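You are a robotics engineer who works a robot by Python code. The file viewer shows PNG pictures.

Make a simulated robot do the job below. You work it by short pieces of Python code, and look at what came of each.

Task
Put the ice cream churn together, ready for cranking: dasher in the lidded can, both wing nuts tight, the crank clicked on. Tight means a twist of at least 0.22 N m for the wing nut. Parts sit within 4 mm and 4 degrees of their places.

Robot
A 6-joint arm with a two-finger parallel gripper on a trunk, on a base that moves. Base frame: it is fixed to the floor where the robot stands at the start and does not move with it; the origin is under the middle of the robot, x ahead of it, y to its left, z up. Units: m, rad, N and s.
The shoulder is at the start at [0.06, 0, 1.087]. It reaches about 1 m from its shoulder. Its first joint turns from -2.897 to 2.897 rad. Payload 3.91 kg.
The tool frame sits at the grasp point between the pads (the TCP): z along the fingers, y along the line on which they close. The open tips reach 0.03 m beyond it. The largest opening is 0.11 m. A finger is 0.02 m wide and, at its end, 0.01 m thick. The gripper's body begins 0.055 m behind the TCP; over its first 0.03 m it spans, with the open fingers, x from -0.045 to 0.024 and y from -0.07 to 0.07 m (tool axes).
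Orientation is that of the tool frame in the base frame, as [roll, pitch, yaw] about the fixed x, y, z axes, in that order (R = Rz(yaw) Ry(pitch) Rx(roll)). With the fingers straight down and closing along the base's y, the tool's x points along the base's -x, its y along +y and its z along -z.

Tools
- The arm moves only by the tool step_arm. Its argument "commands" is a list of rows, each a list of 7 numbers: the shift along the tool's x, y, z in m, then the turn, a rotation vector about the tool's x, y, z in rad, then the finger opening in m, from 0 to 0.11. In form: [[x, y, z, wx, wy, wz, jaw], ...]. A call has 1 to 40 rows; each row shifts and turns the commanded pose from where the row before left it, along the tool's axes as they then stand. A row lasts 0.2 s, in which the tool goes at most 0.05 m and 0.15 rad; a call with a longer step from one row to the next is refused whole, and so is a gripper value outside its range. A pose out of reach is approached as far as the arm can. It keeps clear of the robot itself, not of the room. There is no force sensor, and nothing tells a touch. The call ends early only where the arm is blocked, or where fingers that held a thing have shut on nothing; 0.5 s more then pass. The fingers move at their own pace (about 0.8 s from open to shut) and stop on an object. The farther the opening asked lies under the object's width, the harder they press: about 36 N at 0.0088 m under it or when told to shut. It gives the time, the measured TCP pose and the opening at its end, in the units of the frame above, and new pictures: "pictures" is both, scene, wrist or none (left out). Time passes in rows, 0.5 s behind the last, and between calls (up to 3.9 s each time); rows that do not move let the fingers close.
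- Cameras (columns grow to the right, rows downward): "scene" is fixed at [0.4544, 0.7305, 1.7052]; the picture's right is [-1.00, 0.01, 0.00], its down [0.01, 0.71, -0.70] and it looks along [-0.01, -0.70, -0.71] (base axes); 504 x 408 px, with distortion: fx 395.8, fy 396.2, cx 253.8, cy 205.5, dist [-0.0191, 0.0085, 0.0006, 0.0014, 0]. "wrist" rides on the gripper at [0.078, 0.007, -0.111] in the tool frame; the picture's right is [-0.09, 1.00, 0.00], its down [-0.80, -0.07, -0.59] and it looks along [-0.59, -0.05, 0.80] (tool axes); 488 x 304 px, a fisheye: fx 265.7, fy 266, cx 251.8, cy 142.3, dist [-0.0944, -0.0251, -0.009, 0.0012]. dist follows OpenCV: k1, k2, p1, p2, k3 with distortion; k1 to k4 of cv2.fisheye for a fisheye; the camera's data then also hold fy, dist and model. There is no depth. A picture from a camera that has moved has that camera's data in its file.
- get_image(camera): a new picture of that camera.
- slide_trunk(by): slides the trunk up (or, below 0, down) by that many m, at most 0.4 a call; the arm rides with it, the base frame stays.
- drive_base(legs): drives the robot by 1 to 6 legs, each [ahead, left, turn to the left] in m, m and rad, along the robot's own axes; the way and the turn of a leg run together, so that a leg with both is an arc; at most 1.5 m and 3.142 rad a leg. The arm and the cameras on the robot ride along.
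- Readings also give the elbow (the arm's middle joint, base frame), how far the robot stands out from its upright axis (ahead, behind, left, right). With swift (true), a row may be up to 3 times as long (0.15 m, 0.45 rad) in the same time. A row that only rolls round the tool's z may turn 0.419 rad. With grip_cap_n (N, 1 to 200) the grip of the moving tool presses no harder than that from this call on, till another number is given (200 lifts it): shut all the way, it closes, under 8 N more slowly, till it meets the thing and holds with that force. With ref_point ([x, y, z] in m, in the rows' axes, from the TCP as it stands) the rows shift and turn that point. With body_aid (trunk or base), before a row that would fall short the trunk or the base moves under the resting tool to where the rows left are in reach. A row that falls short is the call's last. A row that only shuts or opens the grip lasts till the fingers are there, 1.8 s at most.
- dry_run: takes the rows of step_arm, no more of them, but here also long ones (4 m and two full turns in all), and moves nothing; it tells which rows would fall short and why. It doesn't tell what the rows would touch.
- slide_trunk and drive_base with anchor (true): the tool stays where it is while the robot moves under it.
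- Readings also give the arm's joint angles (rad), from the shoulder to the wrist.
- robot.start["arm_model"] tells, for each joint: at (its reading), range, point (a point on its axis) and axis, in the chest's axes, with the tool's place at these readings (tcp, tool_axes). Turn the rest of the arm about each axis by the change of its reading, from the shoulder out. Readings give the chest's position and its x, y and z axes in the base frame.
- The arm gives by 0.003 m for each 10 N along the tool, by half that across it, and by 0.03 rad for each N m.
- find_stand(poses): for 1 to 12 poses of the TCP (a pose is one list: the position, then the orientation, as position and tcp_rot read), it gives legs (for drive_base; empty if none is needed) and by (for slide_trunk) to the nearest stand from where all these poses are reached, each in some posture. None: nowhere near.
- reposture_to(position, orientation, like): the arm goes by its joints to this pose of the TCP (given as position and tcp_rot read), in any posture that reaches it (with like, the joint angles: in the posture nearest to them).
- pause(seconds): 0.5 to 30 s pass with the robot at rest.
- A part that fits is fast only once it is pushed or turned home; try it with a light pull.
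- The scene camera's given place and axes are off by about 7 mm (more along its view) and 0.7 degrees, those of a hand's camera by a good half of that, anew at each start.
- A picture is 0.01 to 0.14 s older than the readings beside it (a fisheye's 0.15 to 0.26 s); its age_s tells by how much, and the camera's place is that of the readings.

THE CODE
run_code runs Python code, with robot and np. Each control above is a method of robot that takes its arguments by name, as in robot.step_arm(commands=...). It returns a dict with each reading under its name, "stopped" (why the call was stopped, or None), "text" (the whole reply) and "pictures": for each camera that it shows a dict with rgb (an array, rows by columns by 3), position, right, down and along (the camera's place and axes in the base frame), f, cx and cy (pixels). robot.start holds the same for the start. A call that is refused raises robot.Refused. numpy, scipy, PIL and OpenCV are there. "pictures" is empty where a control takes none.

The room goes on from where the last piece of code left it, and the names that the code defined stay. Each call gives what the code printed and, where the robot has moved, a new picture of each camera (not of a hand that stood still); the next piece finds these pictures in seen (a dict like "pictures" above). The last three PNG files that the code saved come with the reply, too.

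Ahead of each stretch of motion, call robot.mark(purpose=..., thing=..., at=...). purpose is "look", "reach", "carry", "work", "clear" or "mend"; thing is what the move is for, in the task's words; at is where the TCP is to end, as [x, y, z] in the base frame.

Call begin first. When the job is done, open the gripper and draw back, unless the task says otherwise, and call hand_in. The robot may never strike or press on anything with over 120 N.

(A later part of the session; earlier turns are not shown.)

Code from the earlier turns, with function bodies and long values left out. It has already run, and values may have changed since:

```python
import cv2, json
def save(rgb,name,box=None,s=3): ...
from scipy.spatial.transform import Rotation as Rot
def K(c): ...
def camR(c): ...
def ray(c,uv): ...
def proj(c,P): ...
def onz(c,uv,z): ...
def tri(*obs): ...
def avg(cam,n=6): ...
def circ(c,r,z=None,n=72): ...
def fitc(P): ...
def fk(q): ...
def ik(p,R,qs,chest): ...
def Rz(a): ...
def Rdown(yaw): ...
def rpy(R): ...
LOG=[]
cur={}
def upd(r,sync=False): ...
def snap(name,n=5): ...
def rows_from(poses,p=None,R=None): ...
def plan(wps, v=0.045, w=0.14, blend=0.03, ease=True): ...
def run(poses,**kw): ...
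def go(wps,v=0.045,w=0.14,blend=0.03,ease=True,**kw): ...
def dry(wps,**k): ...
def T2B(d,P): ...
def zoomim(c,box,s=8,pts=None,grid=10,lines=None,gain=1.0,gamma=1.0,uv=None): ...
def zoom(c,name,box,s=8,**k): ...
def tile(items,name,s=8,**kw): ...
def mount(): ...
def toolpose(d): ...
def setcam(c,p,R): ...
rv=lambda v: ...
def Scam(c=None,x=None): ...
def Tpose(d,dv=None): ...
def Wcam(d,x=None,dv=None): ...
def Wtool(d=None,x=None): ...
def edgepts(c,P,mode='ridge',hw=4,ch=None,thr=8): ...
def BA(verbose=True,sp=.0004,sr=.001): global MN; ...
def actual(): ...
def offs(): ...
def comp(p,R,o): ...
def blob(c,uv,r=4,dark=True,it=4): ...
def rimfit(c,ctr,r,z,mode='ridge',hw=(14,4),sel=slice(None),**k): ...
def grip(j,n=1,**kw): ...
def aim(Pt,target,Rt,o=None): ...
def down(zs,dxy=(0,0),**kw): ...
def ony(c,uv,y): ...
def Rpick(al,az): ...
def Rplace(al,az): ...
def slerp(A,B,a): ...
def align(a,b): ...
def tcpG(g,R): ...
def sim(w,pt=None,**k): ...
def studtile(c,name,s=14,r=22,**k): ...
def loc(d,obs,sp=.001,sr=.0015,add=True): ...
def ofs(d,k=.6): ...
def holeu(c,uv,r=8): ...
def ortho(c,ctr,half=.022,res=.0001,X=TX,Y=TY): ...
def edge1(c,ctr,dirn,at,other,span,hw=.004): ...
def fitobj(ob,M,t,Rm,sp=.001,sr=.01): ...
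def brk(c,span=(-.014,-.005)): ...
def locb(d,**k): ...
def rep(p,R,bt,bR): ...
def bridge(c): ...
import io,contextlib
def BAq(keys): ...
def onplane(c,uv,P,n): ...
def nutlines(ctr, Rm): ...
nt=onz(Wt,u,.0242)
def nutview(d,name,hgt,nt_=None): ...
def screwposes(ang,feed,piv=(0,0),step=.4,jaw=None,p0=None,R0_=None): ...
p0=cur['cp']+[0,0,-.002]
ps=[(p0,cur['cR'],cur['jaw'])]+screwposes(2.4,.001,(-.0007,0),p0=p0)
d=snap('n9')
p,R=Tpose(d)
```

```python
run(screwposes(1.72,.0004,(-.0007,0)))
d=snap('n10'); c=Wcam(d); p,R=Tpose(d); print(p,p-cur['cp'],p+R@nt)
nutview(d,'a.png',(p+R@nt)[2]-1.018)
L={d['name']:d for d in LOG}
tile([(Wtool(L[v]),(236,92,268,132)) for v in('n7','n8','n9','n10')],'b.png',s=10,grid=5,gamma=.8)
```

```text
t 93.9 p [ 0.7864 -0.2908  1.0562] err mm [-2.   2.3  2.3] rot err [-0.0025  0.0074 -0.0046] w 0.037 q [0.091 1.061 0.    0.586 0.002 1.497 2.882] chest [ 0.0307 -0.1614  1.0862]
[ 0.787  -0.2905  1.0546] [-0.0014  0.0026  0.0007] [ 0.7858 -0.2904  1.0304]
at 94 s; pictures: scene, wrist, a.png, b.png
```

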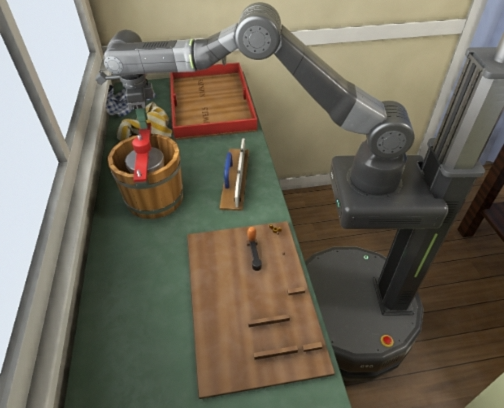

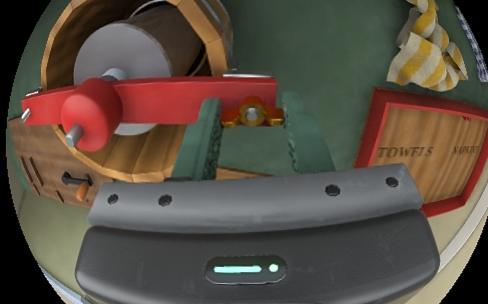

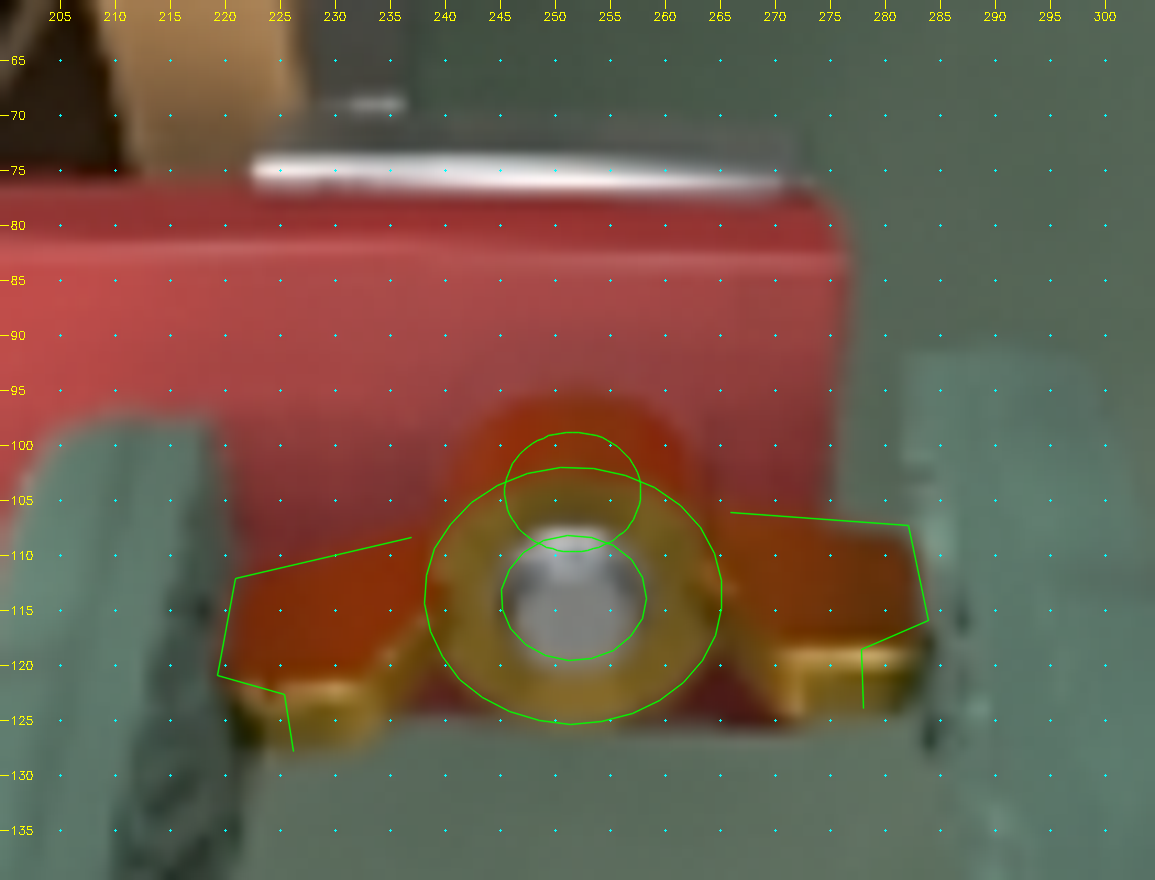

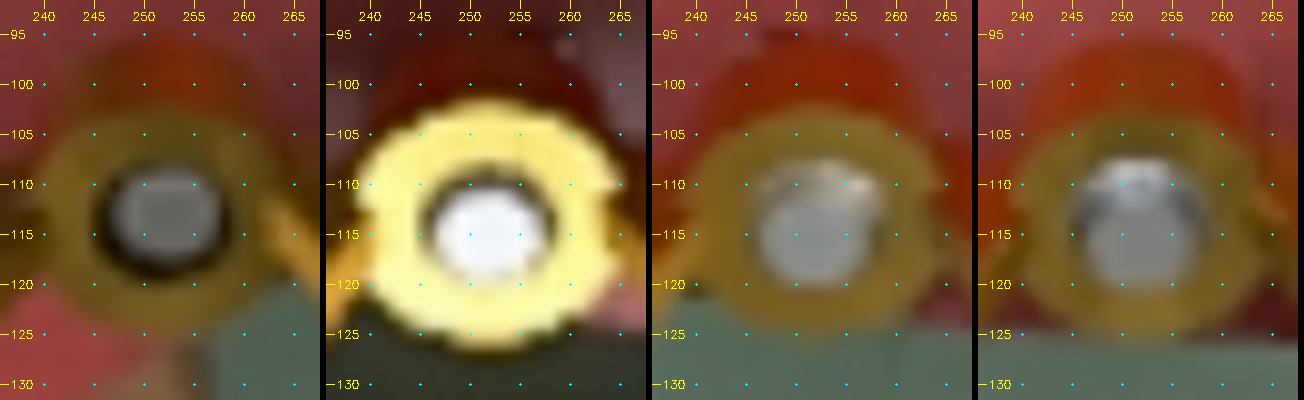

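```python
PV=(-.0007,0)
def backposes(lift=.001,piv=PV):
    p0=cur['cp']+[0,0,lift]; ps=[(cur['cp'],cur['cR'],.05)]+screwposes(-np.pi,0,piv,jaw=.05,p0=p0,step=.41)
    return ps+[(ps[-1][0],ps[-1][1],.028)]
run(backposes())
d=snap('n11'); c=Wcam(d); p,R=Tpose(d); print(p,p-cur['cp'],p+R@nt)
nutview(d,'a.png',(p+R@nt)[2]-1.018)
```

```text
t 97.5 p [ 0.7864 -0.2908  1.0564] err mm [-0.6  2.5  1.5] rot err [-0.0023  0.0003  0.002 ] w 0.0372 q [ 0.091  1.054  0.     0.599  0.003  1.484 -0.267] chest [ 0.0315 -0.1614  1.0862]
[ 0.7863 -0.2907  1.0576] [-0.0007  0.0027  0.0027] [ 0.7874 -0.2906  1.0334]
at 98 s; pictures: scene, wrist, a.png
```

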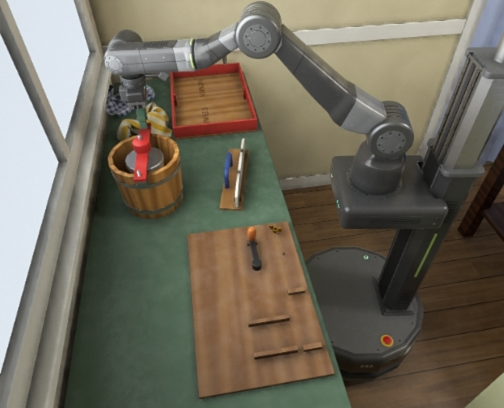

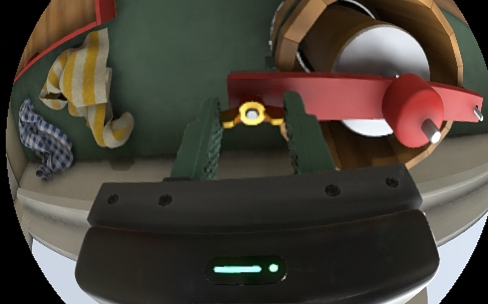

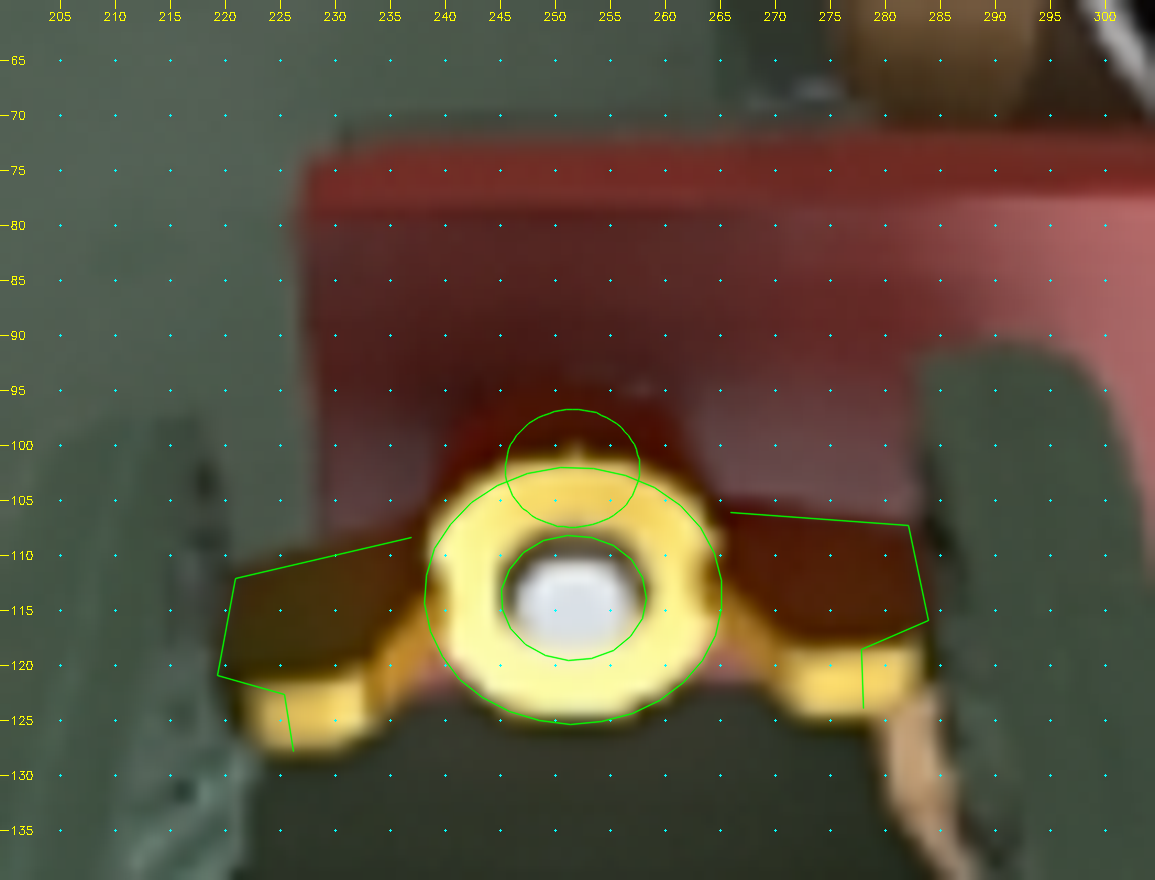

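```python
run(screwposes(np.pi,.0013,PV))
d=snap('n12'); c=Wcam(d); p,R=Tpose(d); print(p,p-cur['cp'],p+R@nt)
nutview(d,'a.png',(p+R@nt)[2]-1.018)
L={d['name']:d for d in LOG}
tile([(Wtool(L[v]),(216,66,288,132)) for v in('n10','n12')],'b.png',s=9,grid=5,gamma=.8)
```

```text
t 99.6 p [ 0.786  -0.2913  1.0549] err mm [-2.4  1.8  1.3] rot err [-0.0043  0.005  -0.0056] w 0.0372 q [0.091 1.061 0.    0.592 0.    1.492 2.883] chest [ 0.0307 -0.1609  1.0872]
[ 0.7877 -0.291   1.0546] [-0.0007  0.0021  0.001 ] [ 0.7865 -0.291   1.0304]
at 100 s; pictures: scene, wrist, a.png, b.png
```

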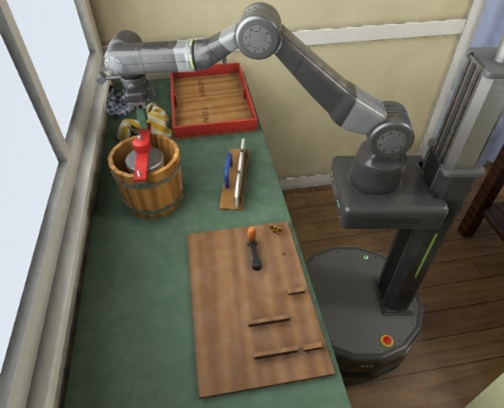

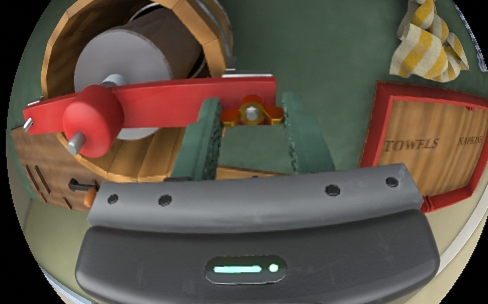

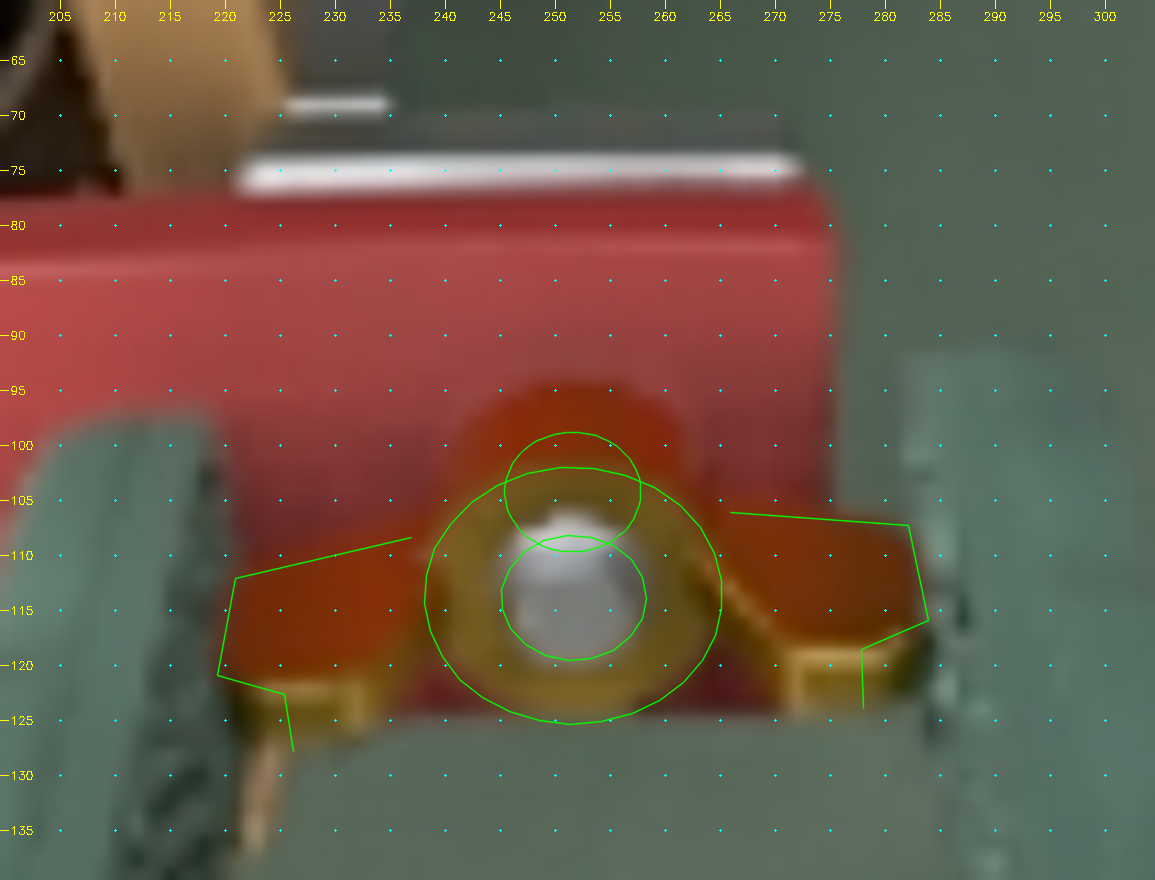

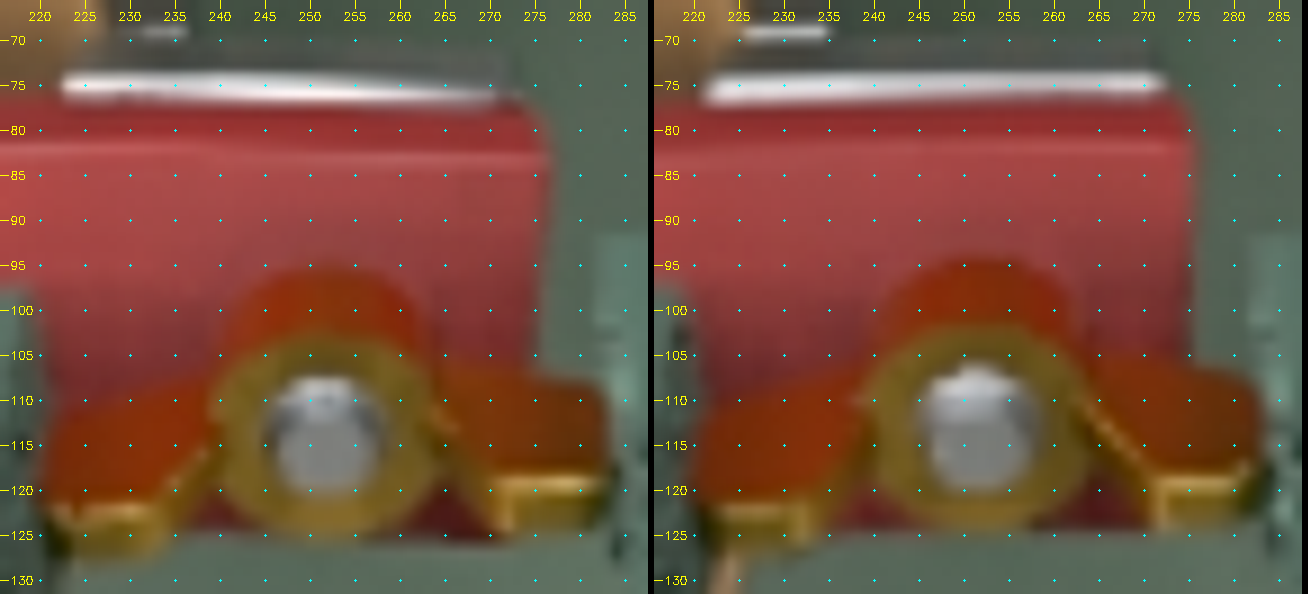

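```python
def dif(a,b): return np.abs(cv2.GaussianBlur(a['rgb'].astype(float),(0,0),1)-cv2.GaussianBlur(b['rgb'].astype(float),(0,0),1)).mean().round(2)
for i in range(4):
    w_=robot.get_image(camera='wrist')['pictures']['wrist']; print(w_['age_s'],dif(w_,L['n10']['W']),dif(w_,L['n12']['W']),dif(w_,seen['wrist']))
tile([(L['n10']['W'],(0,0,488,304)),(L['n12']['W'],(0,0,488,304))],'a.png',s=1.5,grid=0)
tile([(L[v]['S'],(100,110,190,225)) for v in('n3','n10','n12')],'b.png',s=5,grid=10)
```

```text
0.196 8.63 0.83 4.47
0.196 12.13 4.33 9.6
0.196 12.77 5.16 10.42
0.196 8.15 1.76 3.53
at 100 s; pictures: a.png, b.png
```

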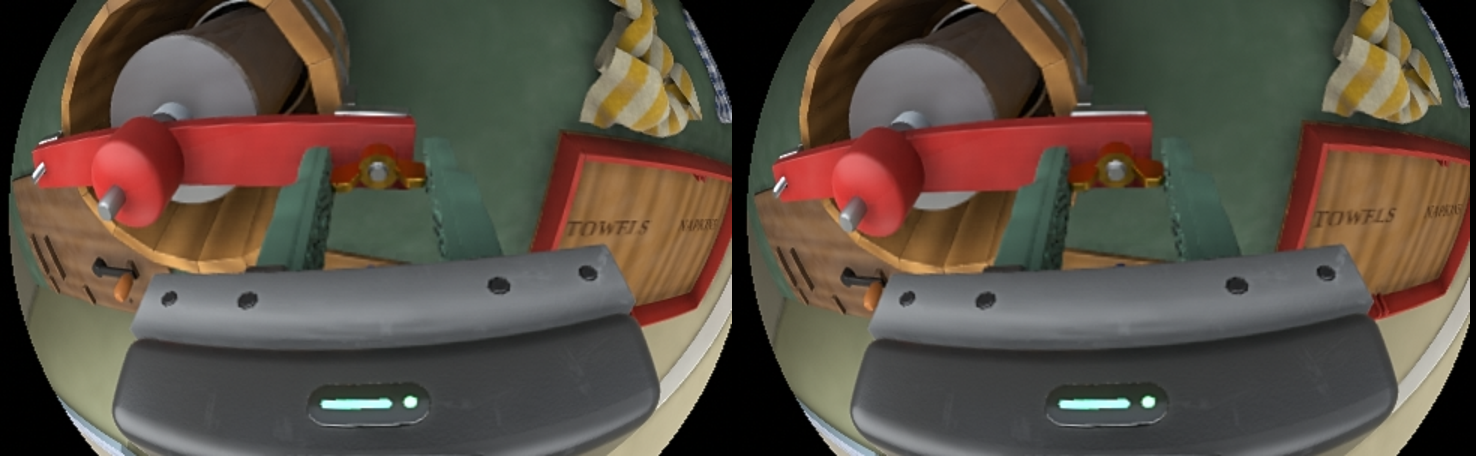

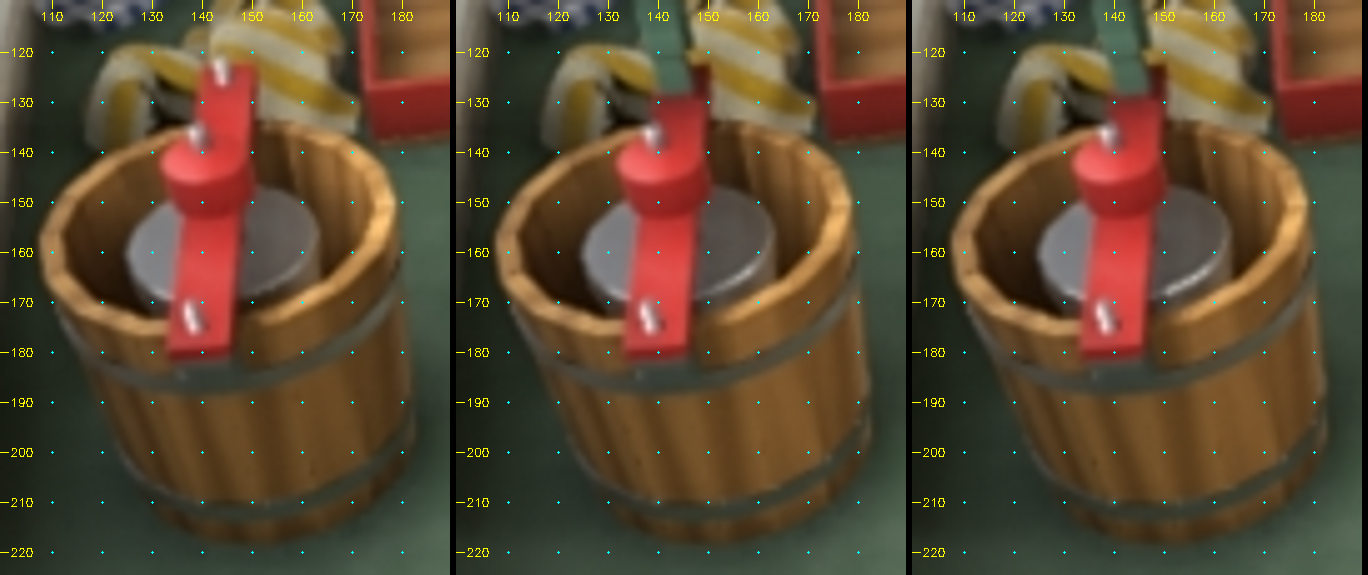

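```python
def stroke(ang,feed,lift=0.0,piv=PV):
    b=backposes(lift,piv); f=screwposes(ang,feed,piv,p0=b[-1][0],R0_=b[-1][1],jaw=.028); return run(b+f+[f[-1]])
stroke(np.pi,.0013)
d=snap('n13'); c=Wcam(d); p,R=Tpose(d); print(p,p-cur['cp'],p+R@nt)
L={d['name']:d for d in LOG}
tile([(Wtool(L[v]),(216,66,288,132)) for v in('n12','n13')],'b.png',s=9,grid=5,gamma=.8)
```

```text
t 105.6 p [ 0.7851 -0.2911  1.0534] err mm [-3.3  2.   1.1] rot err [-0.0064 -0.0004 -0.0056] w 0.0372 q [ 0.091  1.058  0.     0.604 -0.002  1.478  2.883] chest [ 0.0317 -0.1616  1.0862]
[ 0.7859 -0.2912  1.0518] [-0.0024  0.0019 -0.0005] [ 0.7849 -0.2912  1.0276]
at 106 s; pictures: scene, wrist, b.png
```

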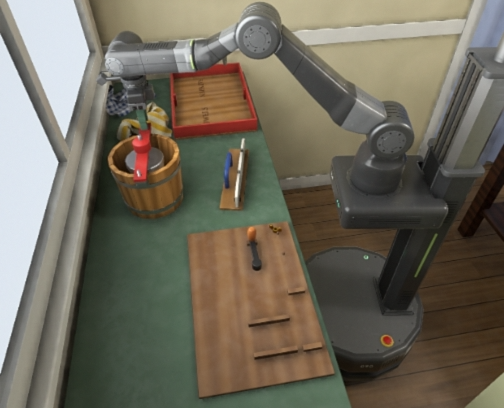

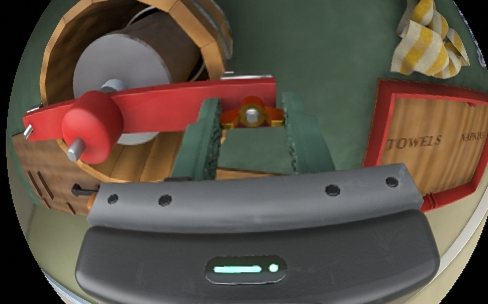

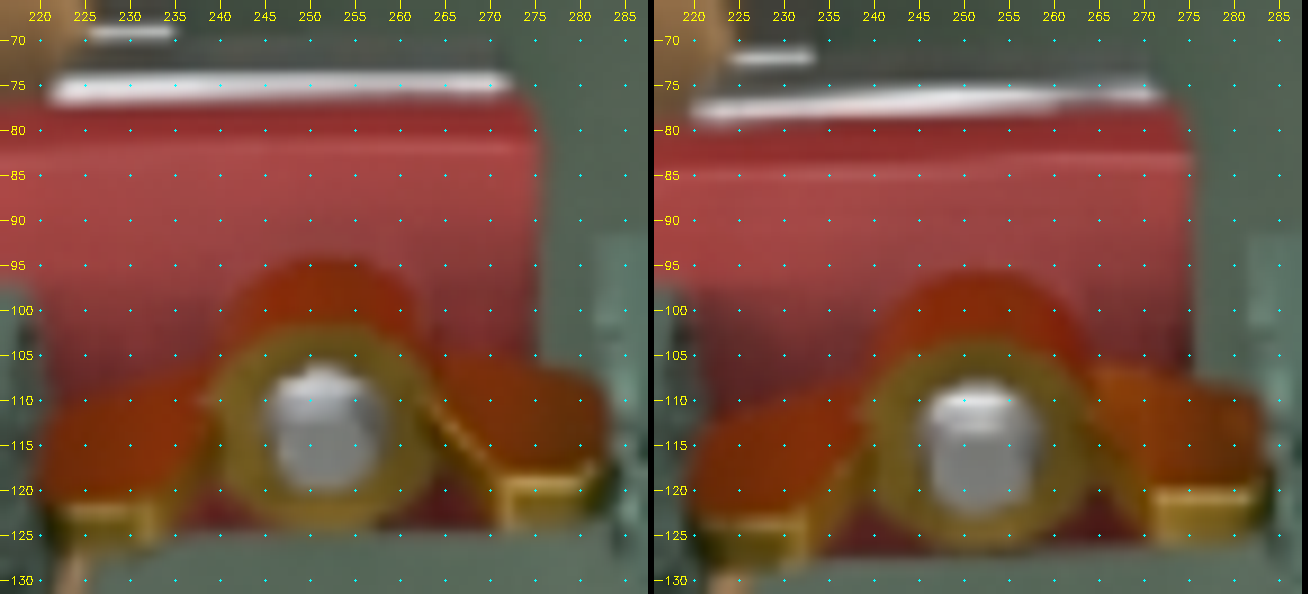

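```python
def yawerr(): return Rot.from_matrix(cur['R']@cur['cR'].T).as_rotvec()[2]
def quiet(f,*a,**k):
    b=io.StringIO()
    with contextlib.redirect_stdout(b): r=f(*a,**k)
    if 'STOPPED' in b.getvalue(): print(b.getvalue())
    return r
def checked(parts,lift=0.0,piv=PV,back=True,pitch=.0013,**kw):
    pre=backposes(lift,piv) if back else []
    for a in parts:
        p0,Rr=(pre[-1][0],pre[-1][1]) if pre else (cur['cp'],cur['cR'])
        r=quiet(run,pre+screwposes(a,pitch*a/2/np.pi,piv,p0=p0,R0_=Rr,jaw=.028),**kw); pre=[]
        print('t',r['time_s'],'J7',cur['q'][6],'yawerr',round(yawerr(),4),'w',cur['w'],'dp',(1000*(cur['p']-cur['cp'])).round(1))
        if r['stopped'] or yawerr()>.002 or abs(cur['w']-.0372)>.0006: return True
    return False
hit=checked([np.pi/4]*4,lift=.0005,grip_cap_n=15); print(hit)
d=snap('n14'); L={d['name']:d for d in LOG}
tile([(Wtool(L[v]),(216,66,288,132)) for v in('n13','n14')],'b.png',s=9,grid=5,gamma=.8)
```

```text
t 110.2 J7 0.522 yawerr -0.0008 w 0.0372 dp [-1.9  1.9  0.7]
t 111.1 J7 1.307 yawerr 0.0026 w 0.0372 dp [-2.2  1.8  0.8]
True
at 111 s; pictures: scene, wrist, b.png
```

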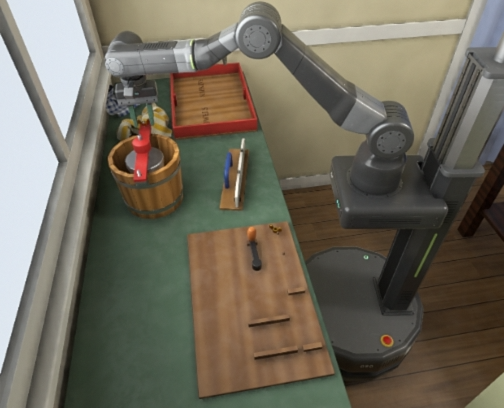

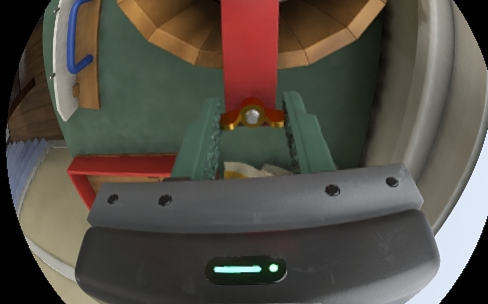

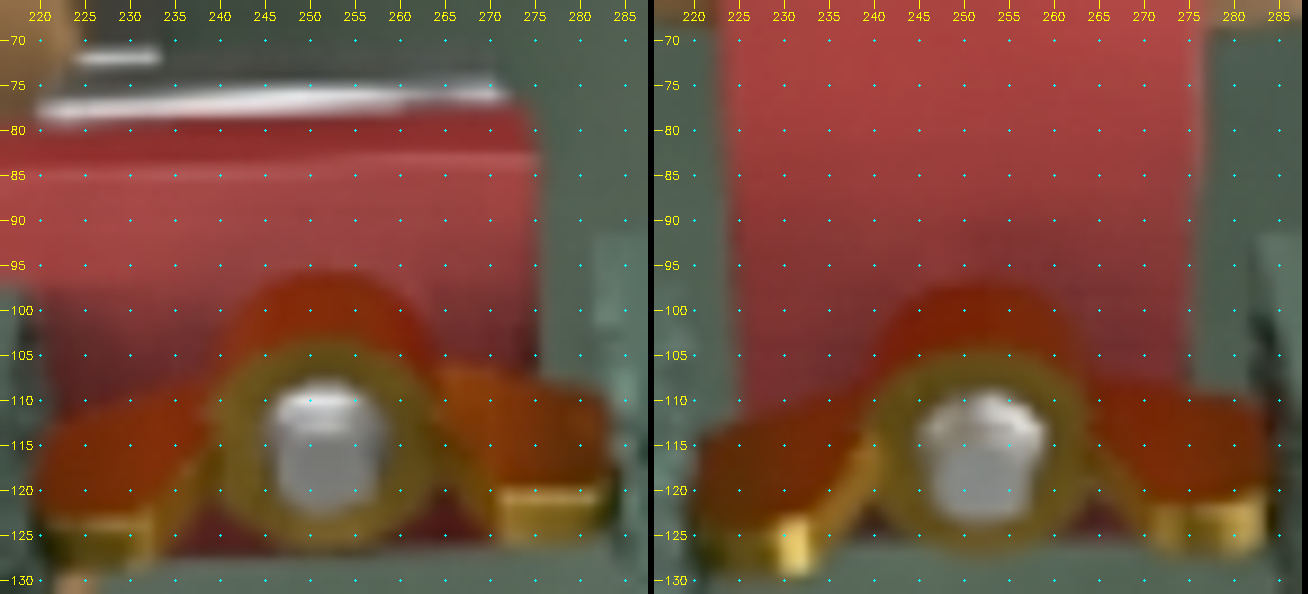

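```python
def lag():
    yaw=np.arctan2(-cur['cR'][1,0],-cur['cR'][0,0]); q=cur['q']
    return (-yaw-q[6]-q[0]-q[4]*np.cos(q[5])+np.pi)%(2*np.pi)-np.pi
LAG0=lag(); print(LAG0)
def checked(parts,lift=0.0,piv=PV,back=True,pitch=.0013,**kw):
    pre=backposes(lift,piv) if back else []
    for a in parts:
        p0,Rr=(pre[-1][0],pre[-1][1]) if pre else (cur['cp'],cur['cR'])
        r=quiet(run,pre+screwposes(a,pitch*a/2/np.pi,piv,p0=p0,R0_=Rr,jaw=.028),**kw); pre=[]
        print('t',r['time_s'],'J7',cur['q'][6],'lag',round(lag()-LAG0,4),'yawerr',round(yawerr(),4),'w',cur['w'],'dp',(1000*(cur['p']-cur['cp'])).round(1))
        if r['stopped'] or lag()-LAG0>.0035 or abs(cur['w']-.0372)>.0006: return True
    return False
hit=checked([np.pi/4]*2,back=False); print(hit)
d=snap('n15'); L={d['name']:d for d in LOG}
tile([(Wtool(L[v]),(216,66,288,132)) for v in('n13','n15')],'b.png',s=9,grid=5,gamma=.8)
```

```text
0.0012005279806062141
t 112.0 J7 2.094 lag -0.0018 yawerr -0.002 w 0.0372 dp [-0.9  1.6  0.4]
t 112.7 J7 2.878 lag -0.0005 yawerr -0.0006 w 0.0372 dp [-1.1  1.9  0.3]
False
at 113 s; pictures: scene, wrist, b.png
```

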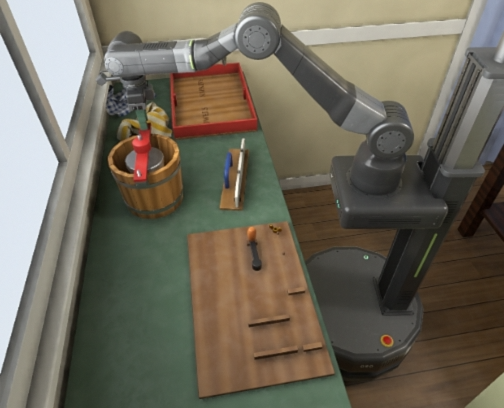

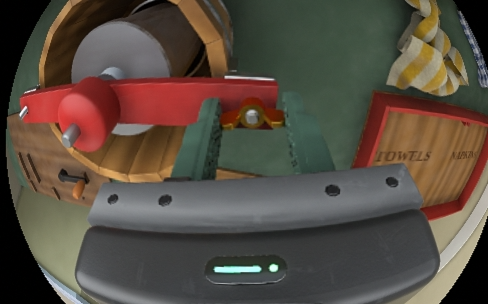

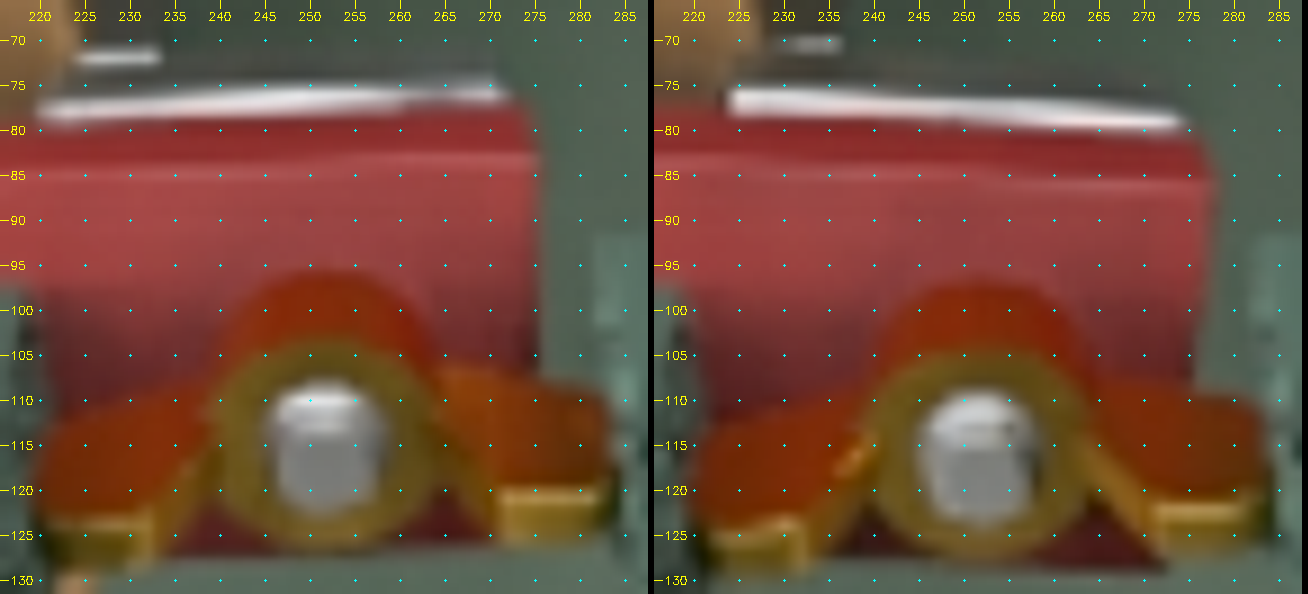

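```python
hit=checked([np.pi/4]*4,lift=.0008); print(hit)
d=snap('n16'); L={d['name']:d for d in LOG}
tile([(Wtool(L[v]),(216,66,288,138)) for v in('n15','n16')],'b.png',s=9,grid=5,gamma=.8)
```

```text
t 117.2 J7 0.522 lag -0.0027 yawerr -0.0028 w 0.0372 dp [-0.9  2.   0.3]
t 118.1 J7 1.309 lag -0.0022 yawerr -0.0044 w 0.0372 dp [-1.6  1.6  0.3]
t 118.9 J7 2.094 lag -0.0016 yawerr -0.003 w 0.0372 dp [-2.2  1.7  0.2]
t 119.6 J7 2.875 lag 0.0006 yawerr 0.0014 w 0.0372 dp [-1.6  2.4 -0.9]
False
at 120 s; pictures: scene, wrist, b.png
```

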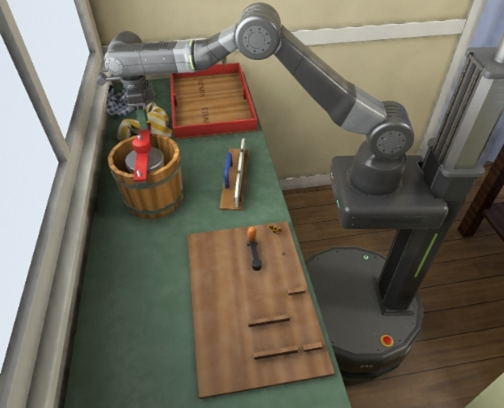

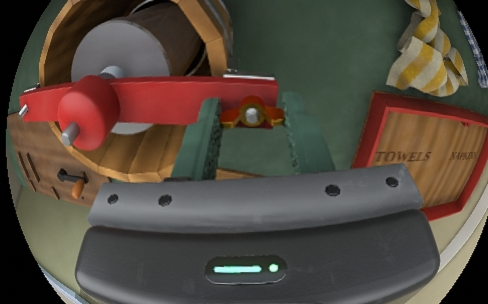

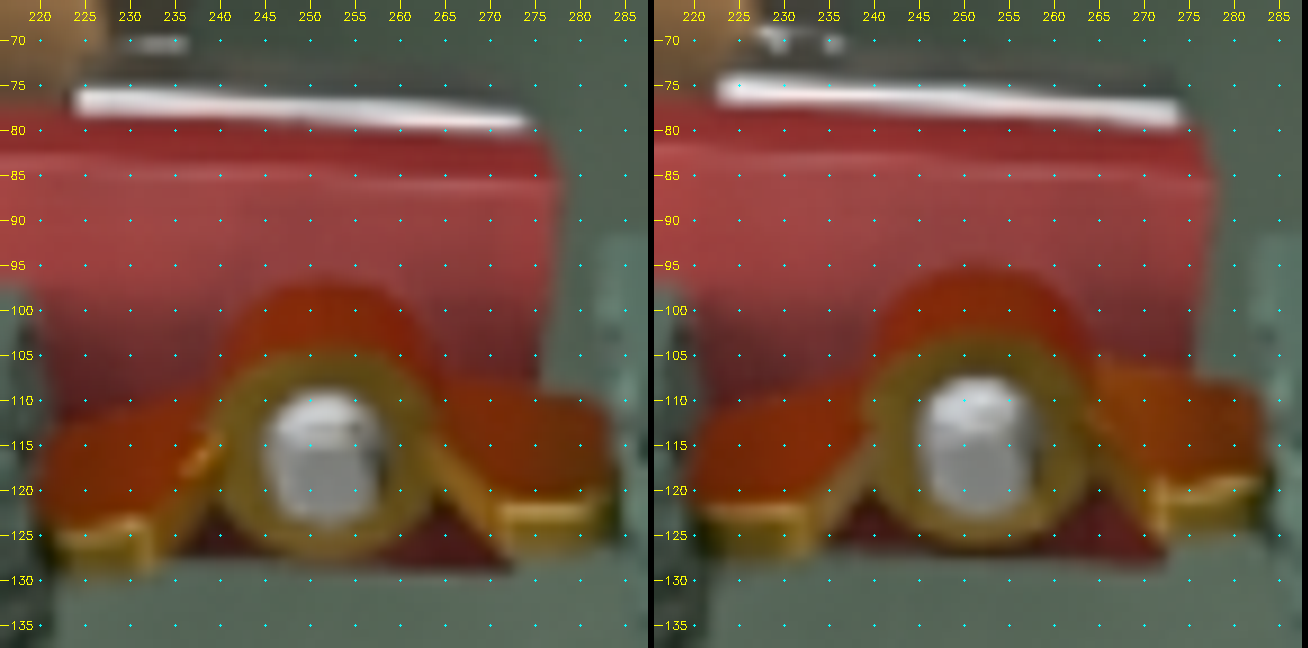

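```python
hit=checked([.35]*2,lift=.0005); print(hit)
d=snap('n17'); L={d['name']:d for d in LOG}
tile([(Wtool(L[v]),(216,66,288,138)) for v in('n16','n17')],'b.png',s=9,grid=5,gamma=.8)
```

```text
t 124.1 J7 0.084 lag 0.0 yawerr -0.0012 w 0.0372 dp [ 0.2  2.4 -1.8]
t 124.6 J7 0.433 lag 0.0029 yawerr 0.0028 w 0.0372 dp [ 0.1  2.2 -1.8]
False
at 125 s; pictures: scene, wrist, b.png
```

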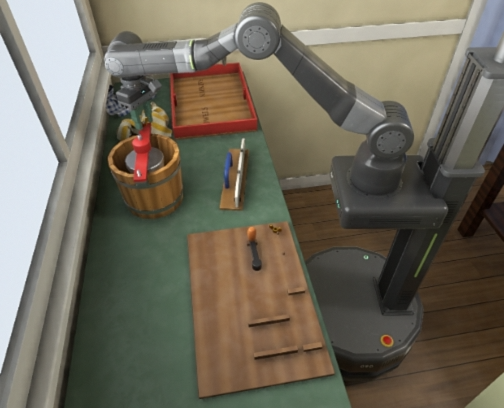

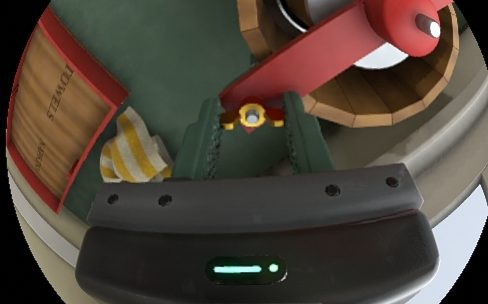

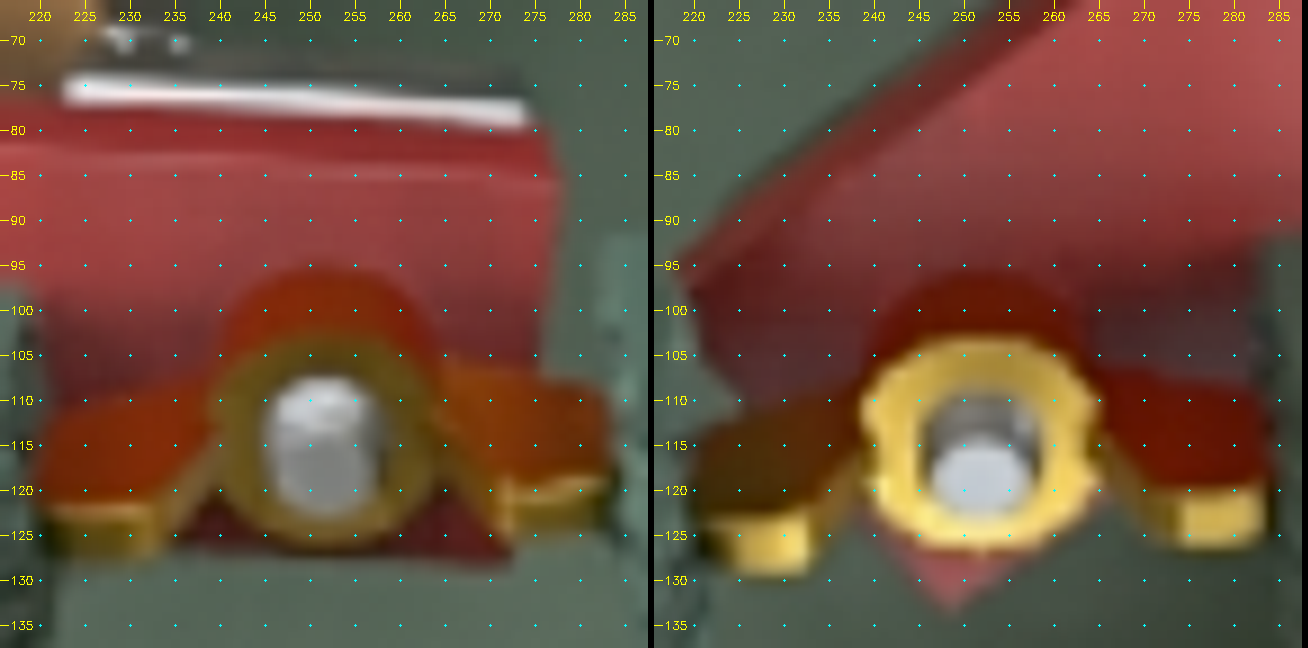

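```python
hit=checked([.35],back=False); print(hit,cur['q'])
d=snap('n18'); L={d['name']:d for d in LOG}
tile([(Wtool(L[v]),(216,66,288,138)) for v in('n17','n18')],'b.png',s=9,grid=5,gamma=.8)
```

```text
t 125.2 J7 0.78 lag 0.0038 yawerr 0.0038 w 0.0372 dp [-0.9  1.9 -0.3]
True [0.093 1.063 0.    0.595 0.005 1.487 0.78 ]
at 125 s; pictures: scene, wrist, b.png
```

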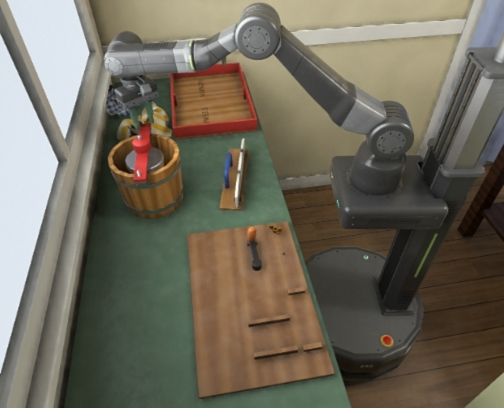

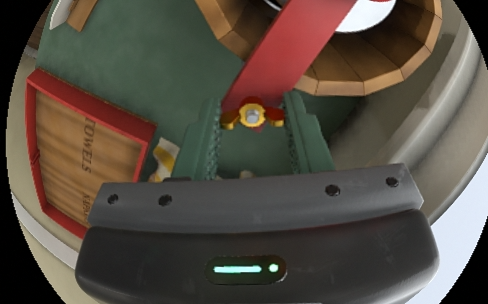

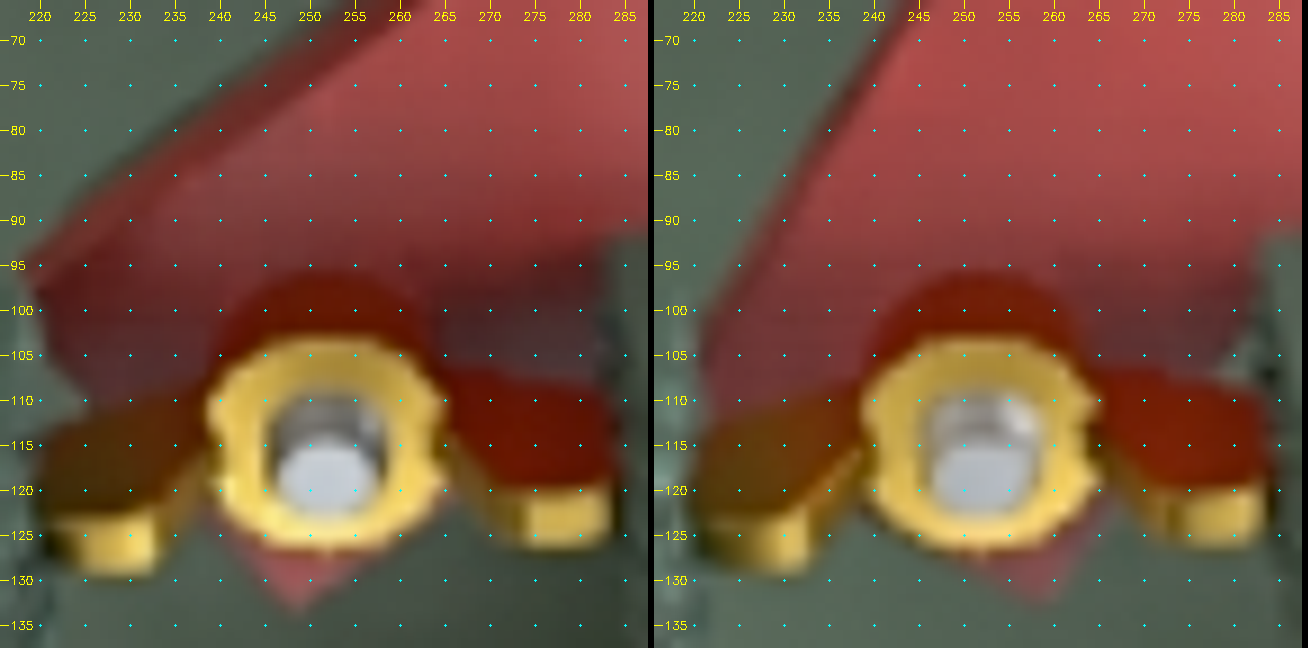

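```python
hit=checked([.35],back=False); print(hit,cur['q'])
d=snap('n19'); L={d['name']:d for d in LOG}
tile([(Wtool(L[v]),(216,66,288,138)) for v in('n18','n19')],'b.png',s=9,grid=5,gamma=.8)
```

```text
t 125.8 J7 1.134 lag -0.0001 yawerr -0.0012 w 0.0372 dp [-1.2  1.6 -0.3]
False [0.093 1.059 0.    0.6   0.003 1.482 1.134]
at 126 s; pictures: scene, wrist, b.png
```

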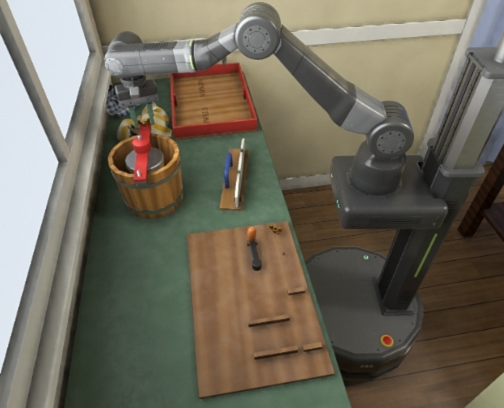

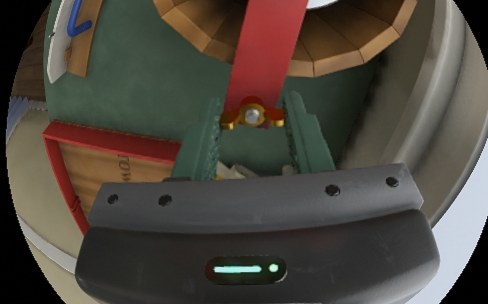

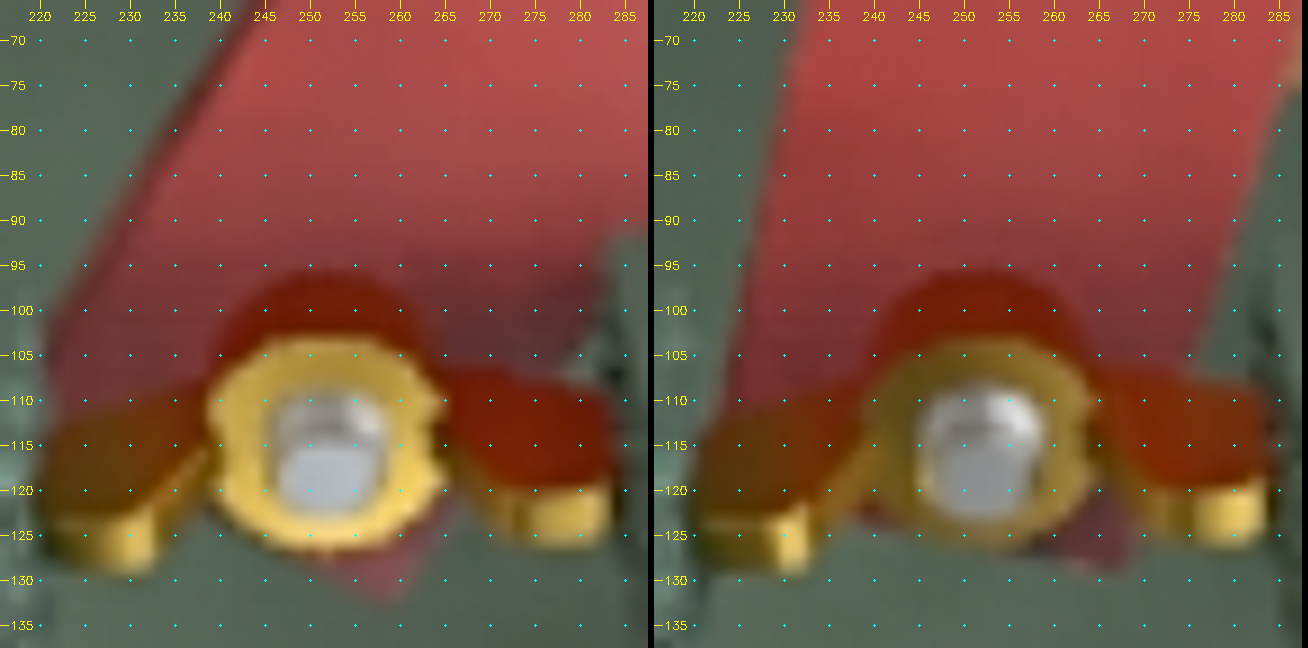

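```python
def checked(parts,lift=0.0,piv=PV,back=True,pitch=.0013,**kw):
    pre=backposes(lift,piv) if back else []
    for a in parts:
        p0,Rr=(pre[-1][0],pre[-1][1]) if pre else (cur['cp'],cur['cR'])
        r=quiet(run,pre+screwposes(a,pitch*a/2/np.pi,piv,p0=p0,R0_=Rr,jaw=.028),**kw); pre=[]
        print('t',r['time_s'],'J7',cur['q'][6],'lag',round(lag()-LAG0,4),'yawerr',round(yawerr(),4),'w',cur['w'],'dp',(1000*(cur['p']-cur['cp'])).round(1))
        if r['stopped'] or lag()-LAG0>.006 or abs(cur['w']-.0372)>.00025: return True
    return False
hit=checked([.58]*3,back=False); print(hit,cur['q'])
d=snap('n20'); L={d['name']:d for d in LOG}
tile([(Wtool(L[v]),(216,66,288,138)) for v in('n16','n20')],'b.png',s=9,grid=5,gamma=.8)
```

```text
t 126.7 J7 1.717 lag -0.0032 yawerr -0.0042 w 0.0372 dp [-1.8  1.6 -0.3]
t 127.5 J7 2.302 lag -0.0081 yawerr -0.0082 w 0.0372 dp [-2.2  1.8 -0.4]
t 128.2 J7 2.878 lag -0.0054 yawerr -0.0032 w 0.0372 dp [-2.5  2.3 -0.4]
False [0.094 1.059 0.    0.604 0.007 1.477 2.878]
at 128 s; pictures: scene, wrist, b.png
```

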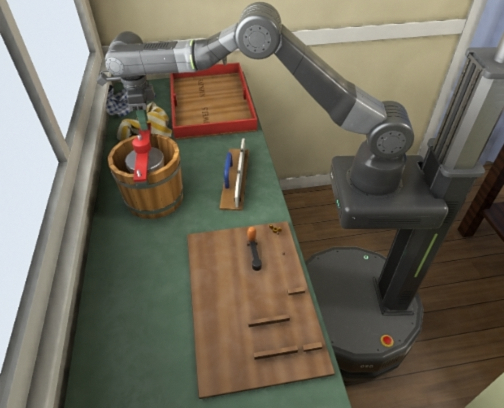

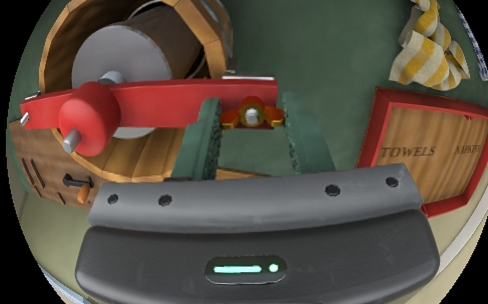

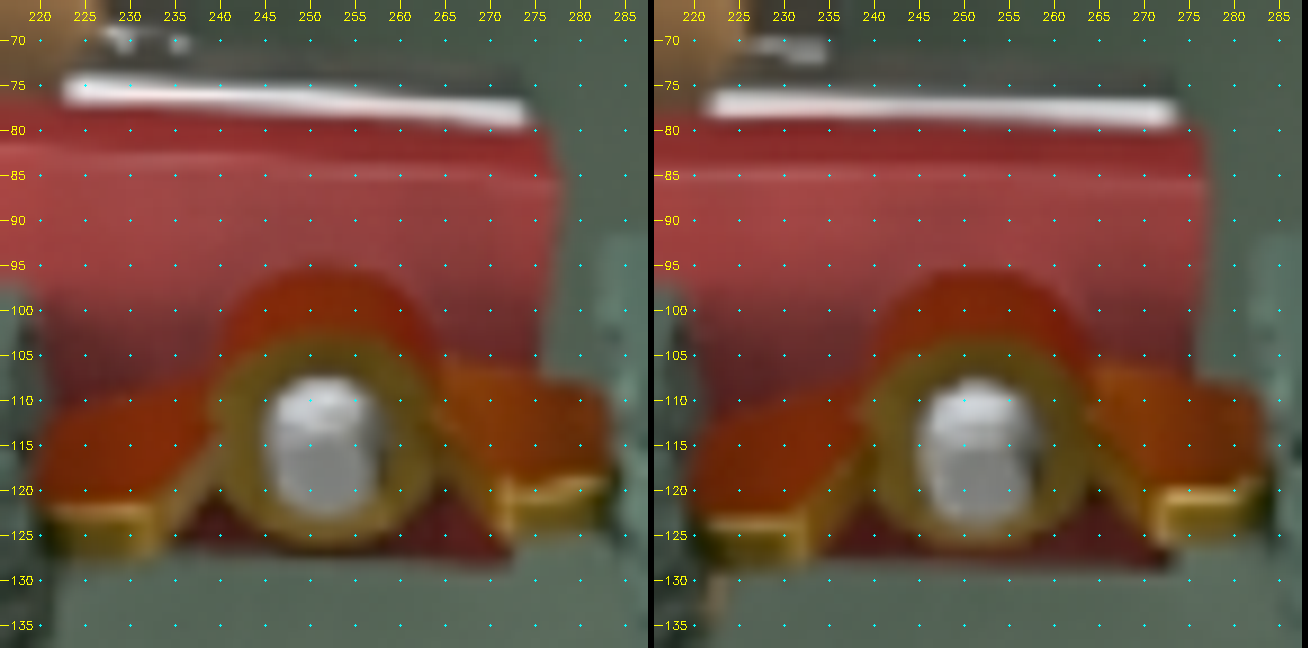

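```python
hit=checked([np.pi/6]*6,lift=.0006); print(hit,cur['q'])
d=snap('n21'); L={d['name']:d for d in LOG}
tile([(Wtool(L[v]),(216,66,288,138)) for v in('n20','n21')],'b.png',s=9,grid=5,gamma=.8)
tile([(L[v]['S'],(100,110,190,225)) for v in('n3','n21')],'a.png',s=7,grid=10)
```

```text
t 132.9 J7 0.253 lag 0.0028 yawerr 0.0018 w 0.0372 dp [-0.6  2.2 -0.4]
t 133.8 J7 0.775 lag 0.0045 yawerr 0.0044 w 0.0372 dp [-0.9  1.9 -0.5]
t 134.6 J7 1.307 lag -0.0039 yawerr -0.005 w 0.0372 dp [-1.4  1.6 -0.5]
t 135.4 J7 1.829 lag -0.0024 yawerr -0.0014 w 0.0372 dp [-1.8  1.5 -0.5]
t 136.2 J7 2.351 lag 0.0014 yawerr 0.0022 w 0.0372 dp [-2.2  2.  -0.4]
t 137.0 J7 2.873 lag 0.001 yawerr 0.0018 w 0.0372 dp [-2.1  2.3 -1. ]
False [0.093 1.063 0.    0.597 0.003 1.485 2.873]
at 137 s; pictures: scene, wrist, b.png, a.png
```

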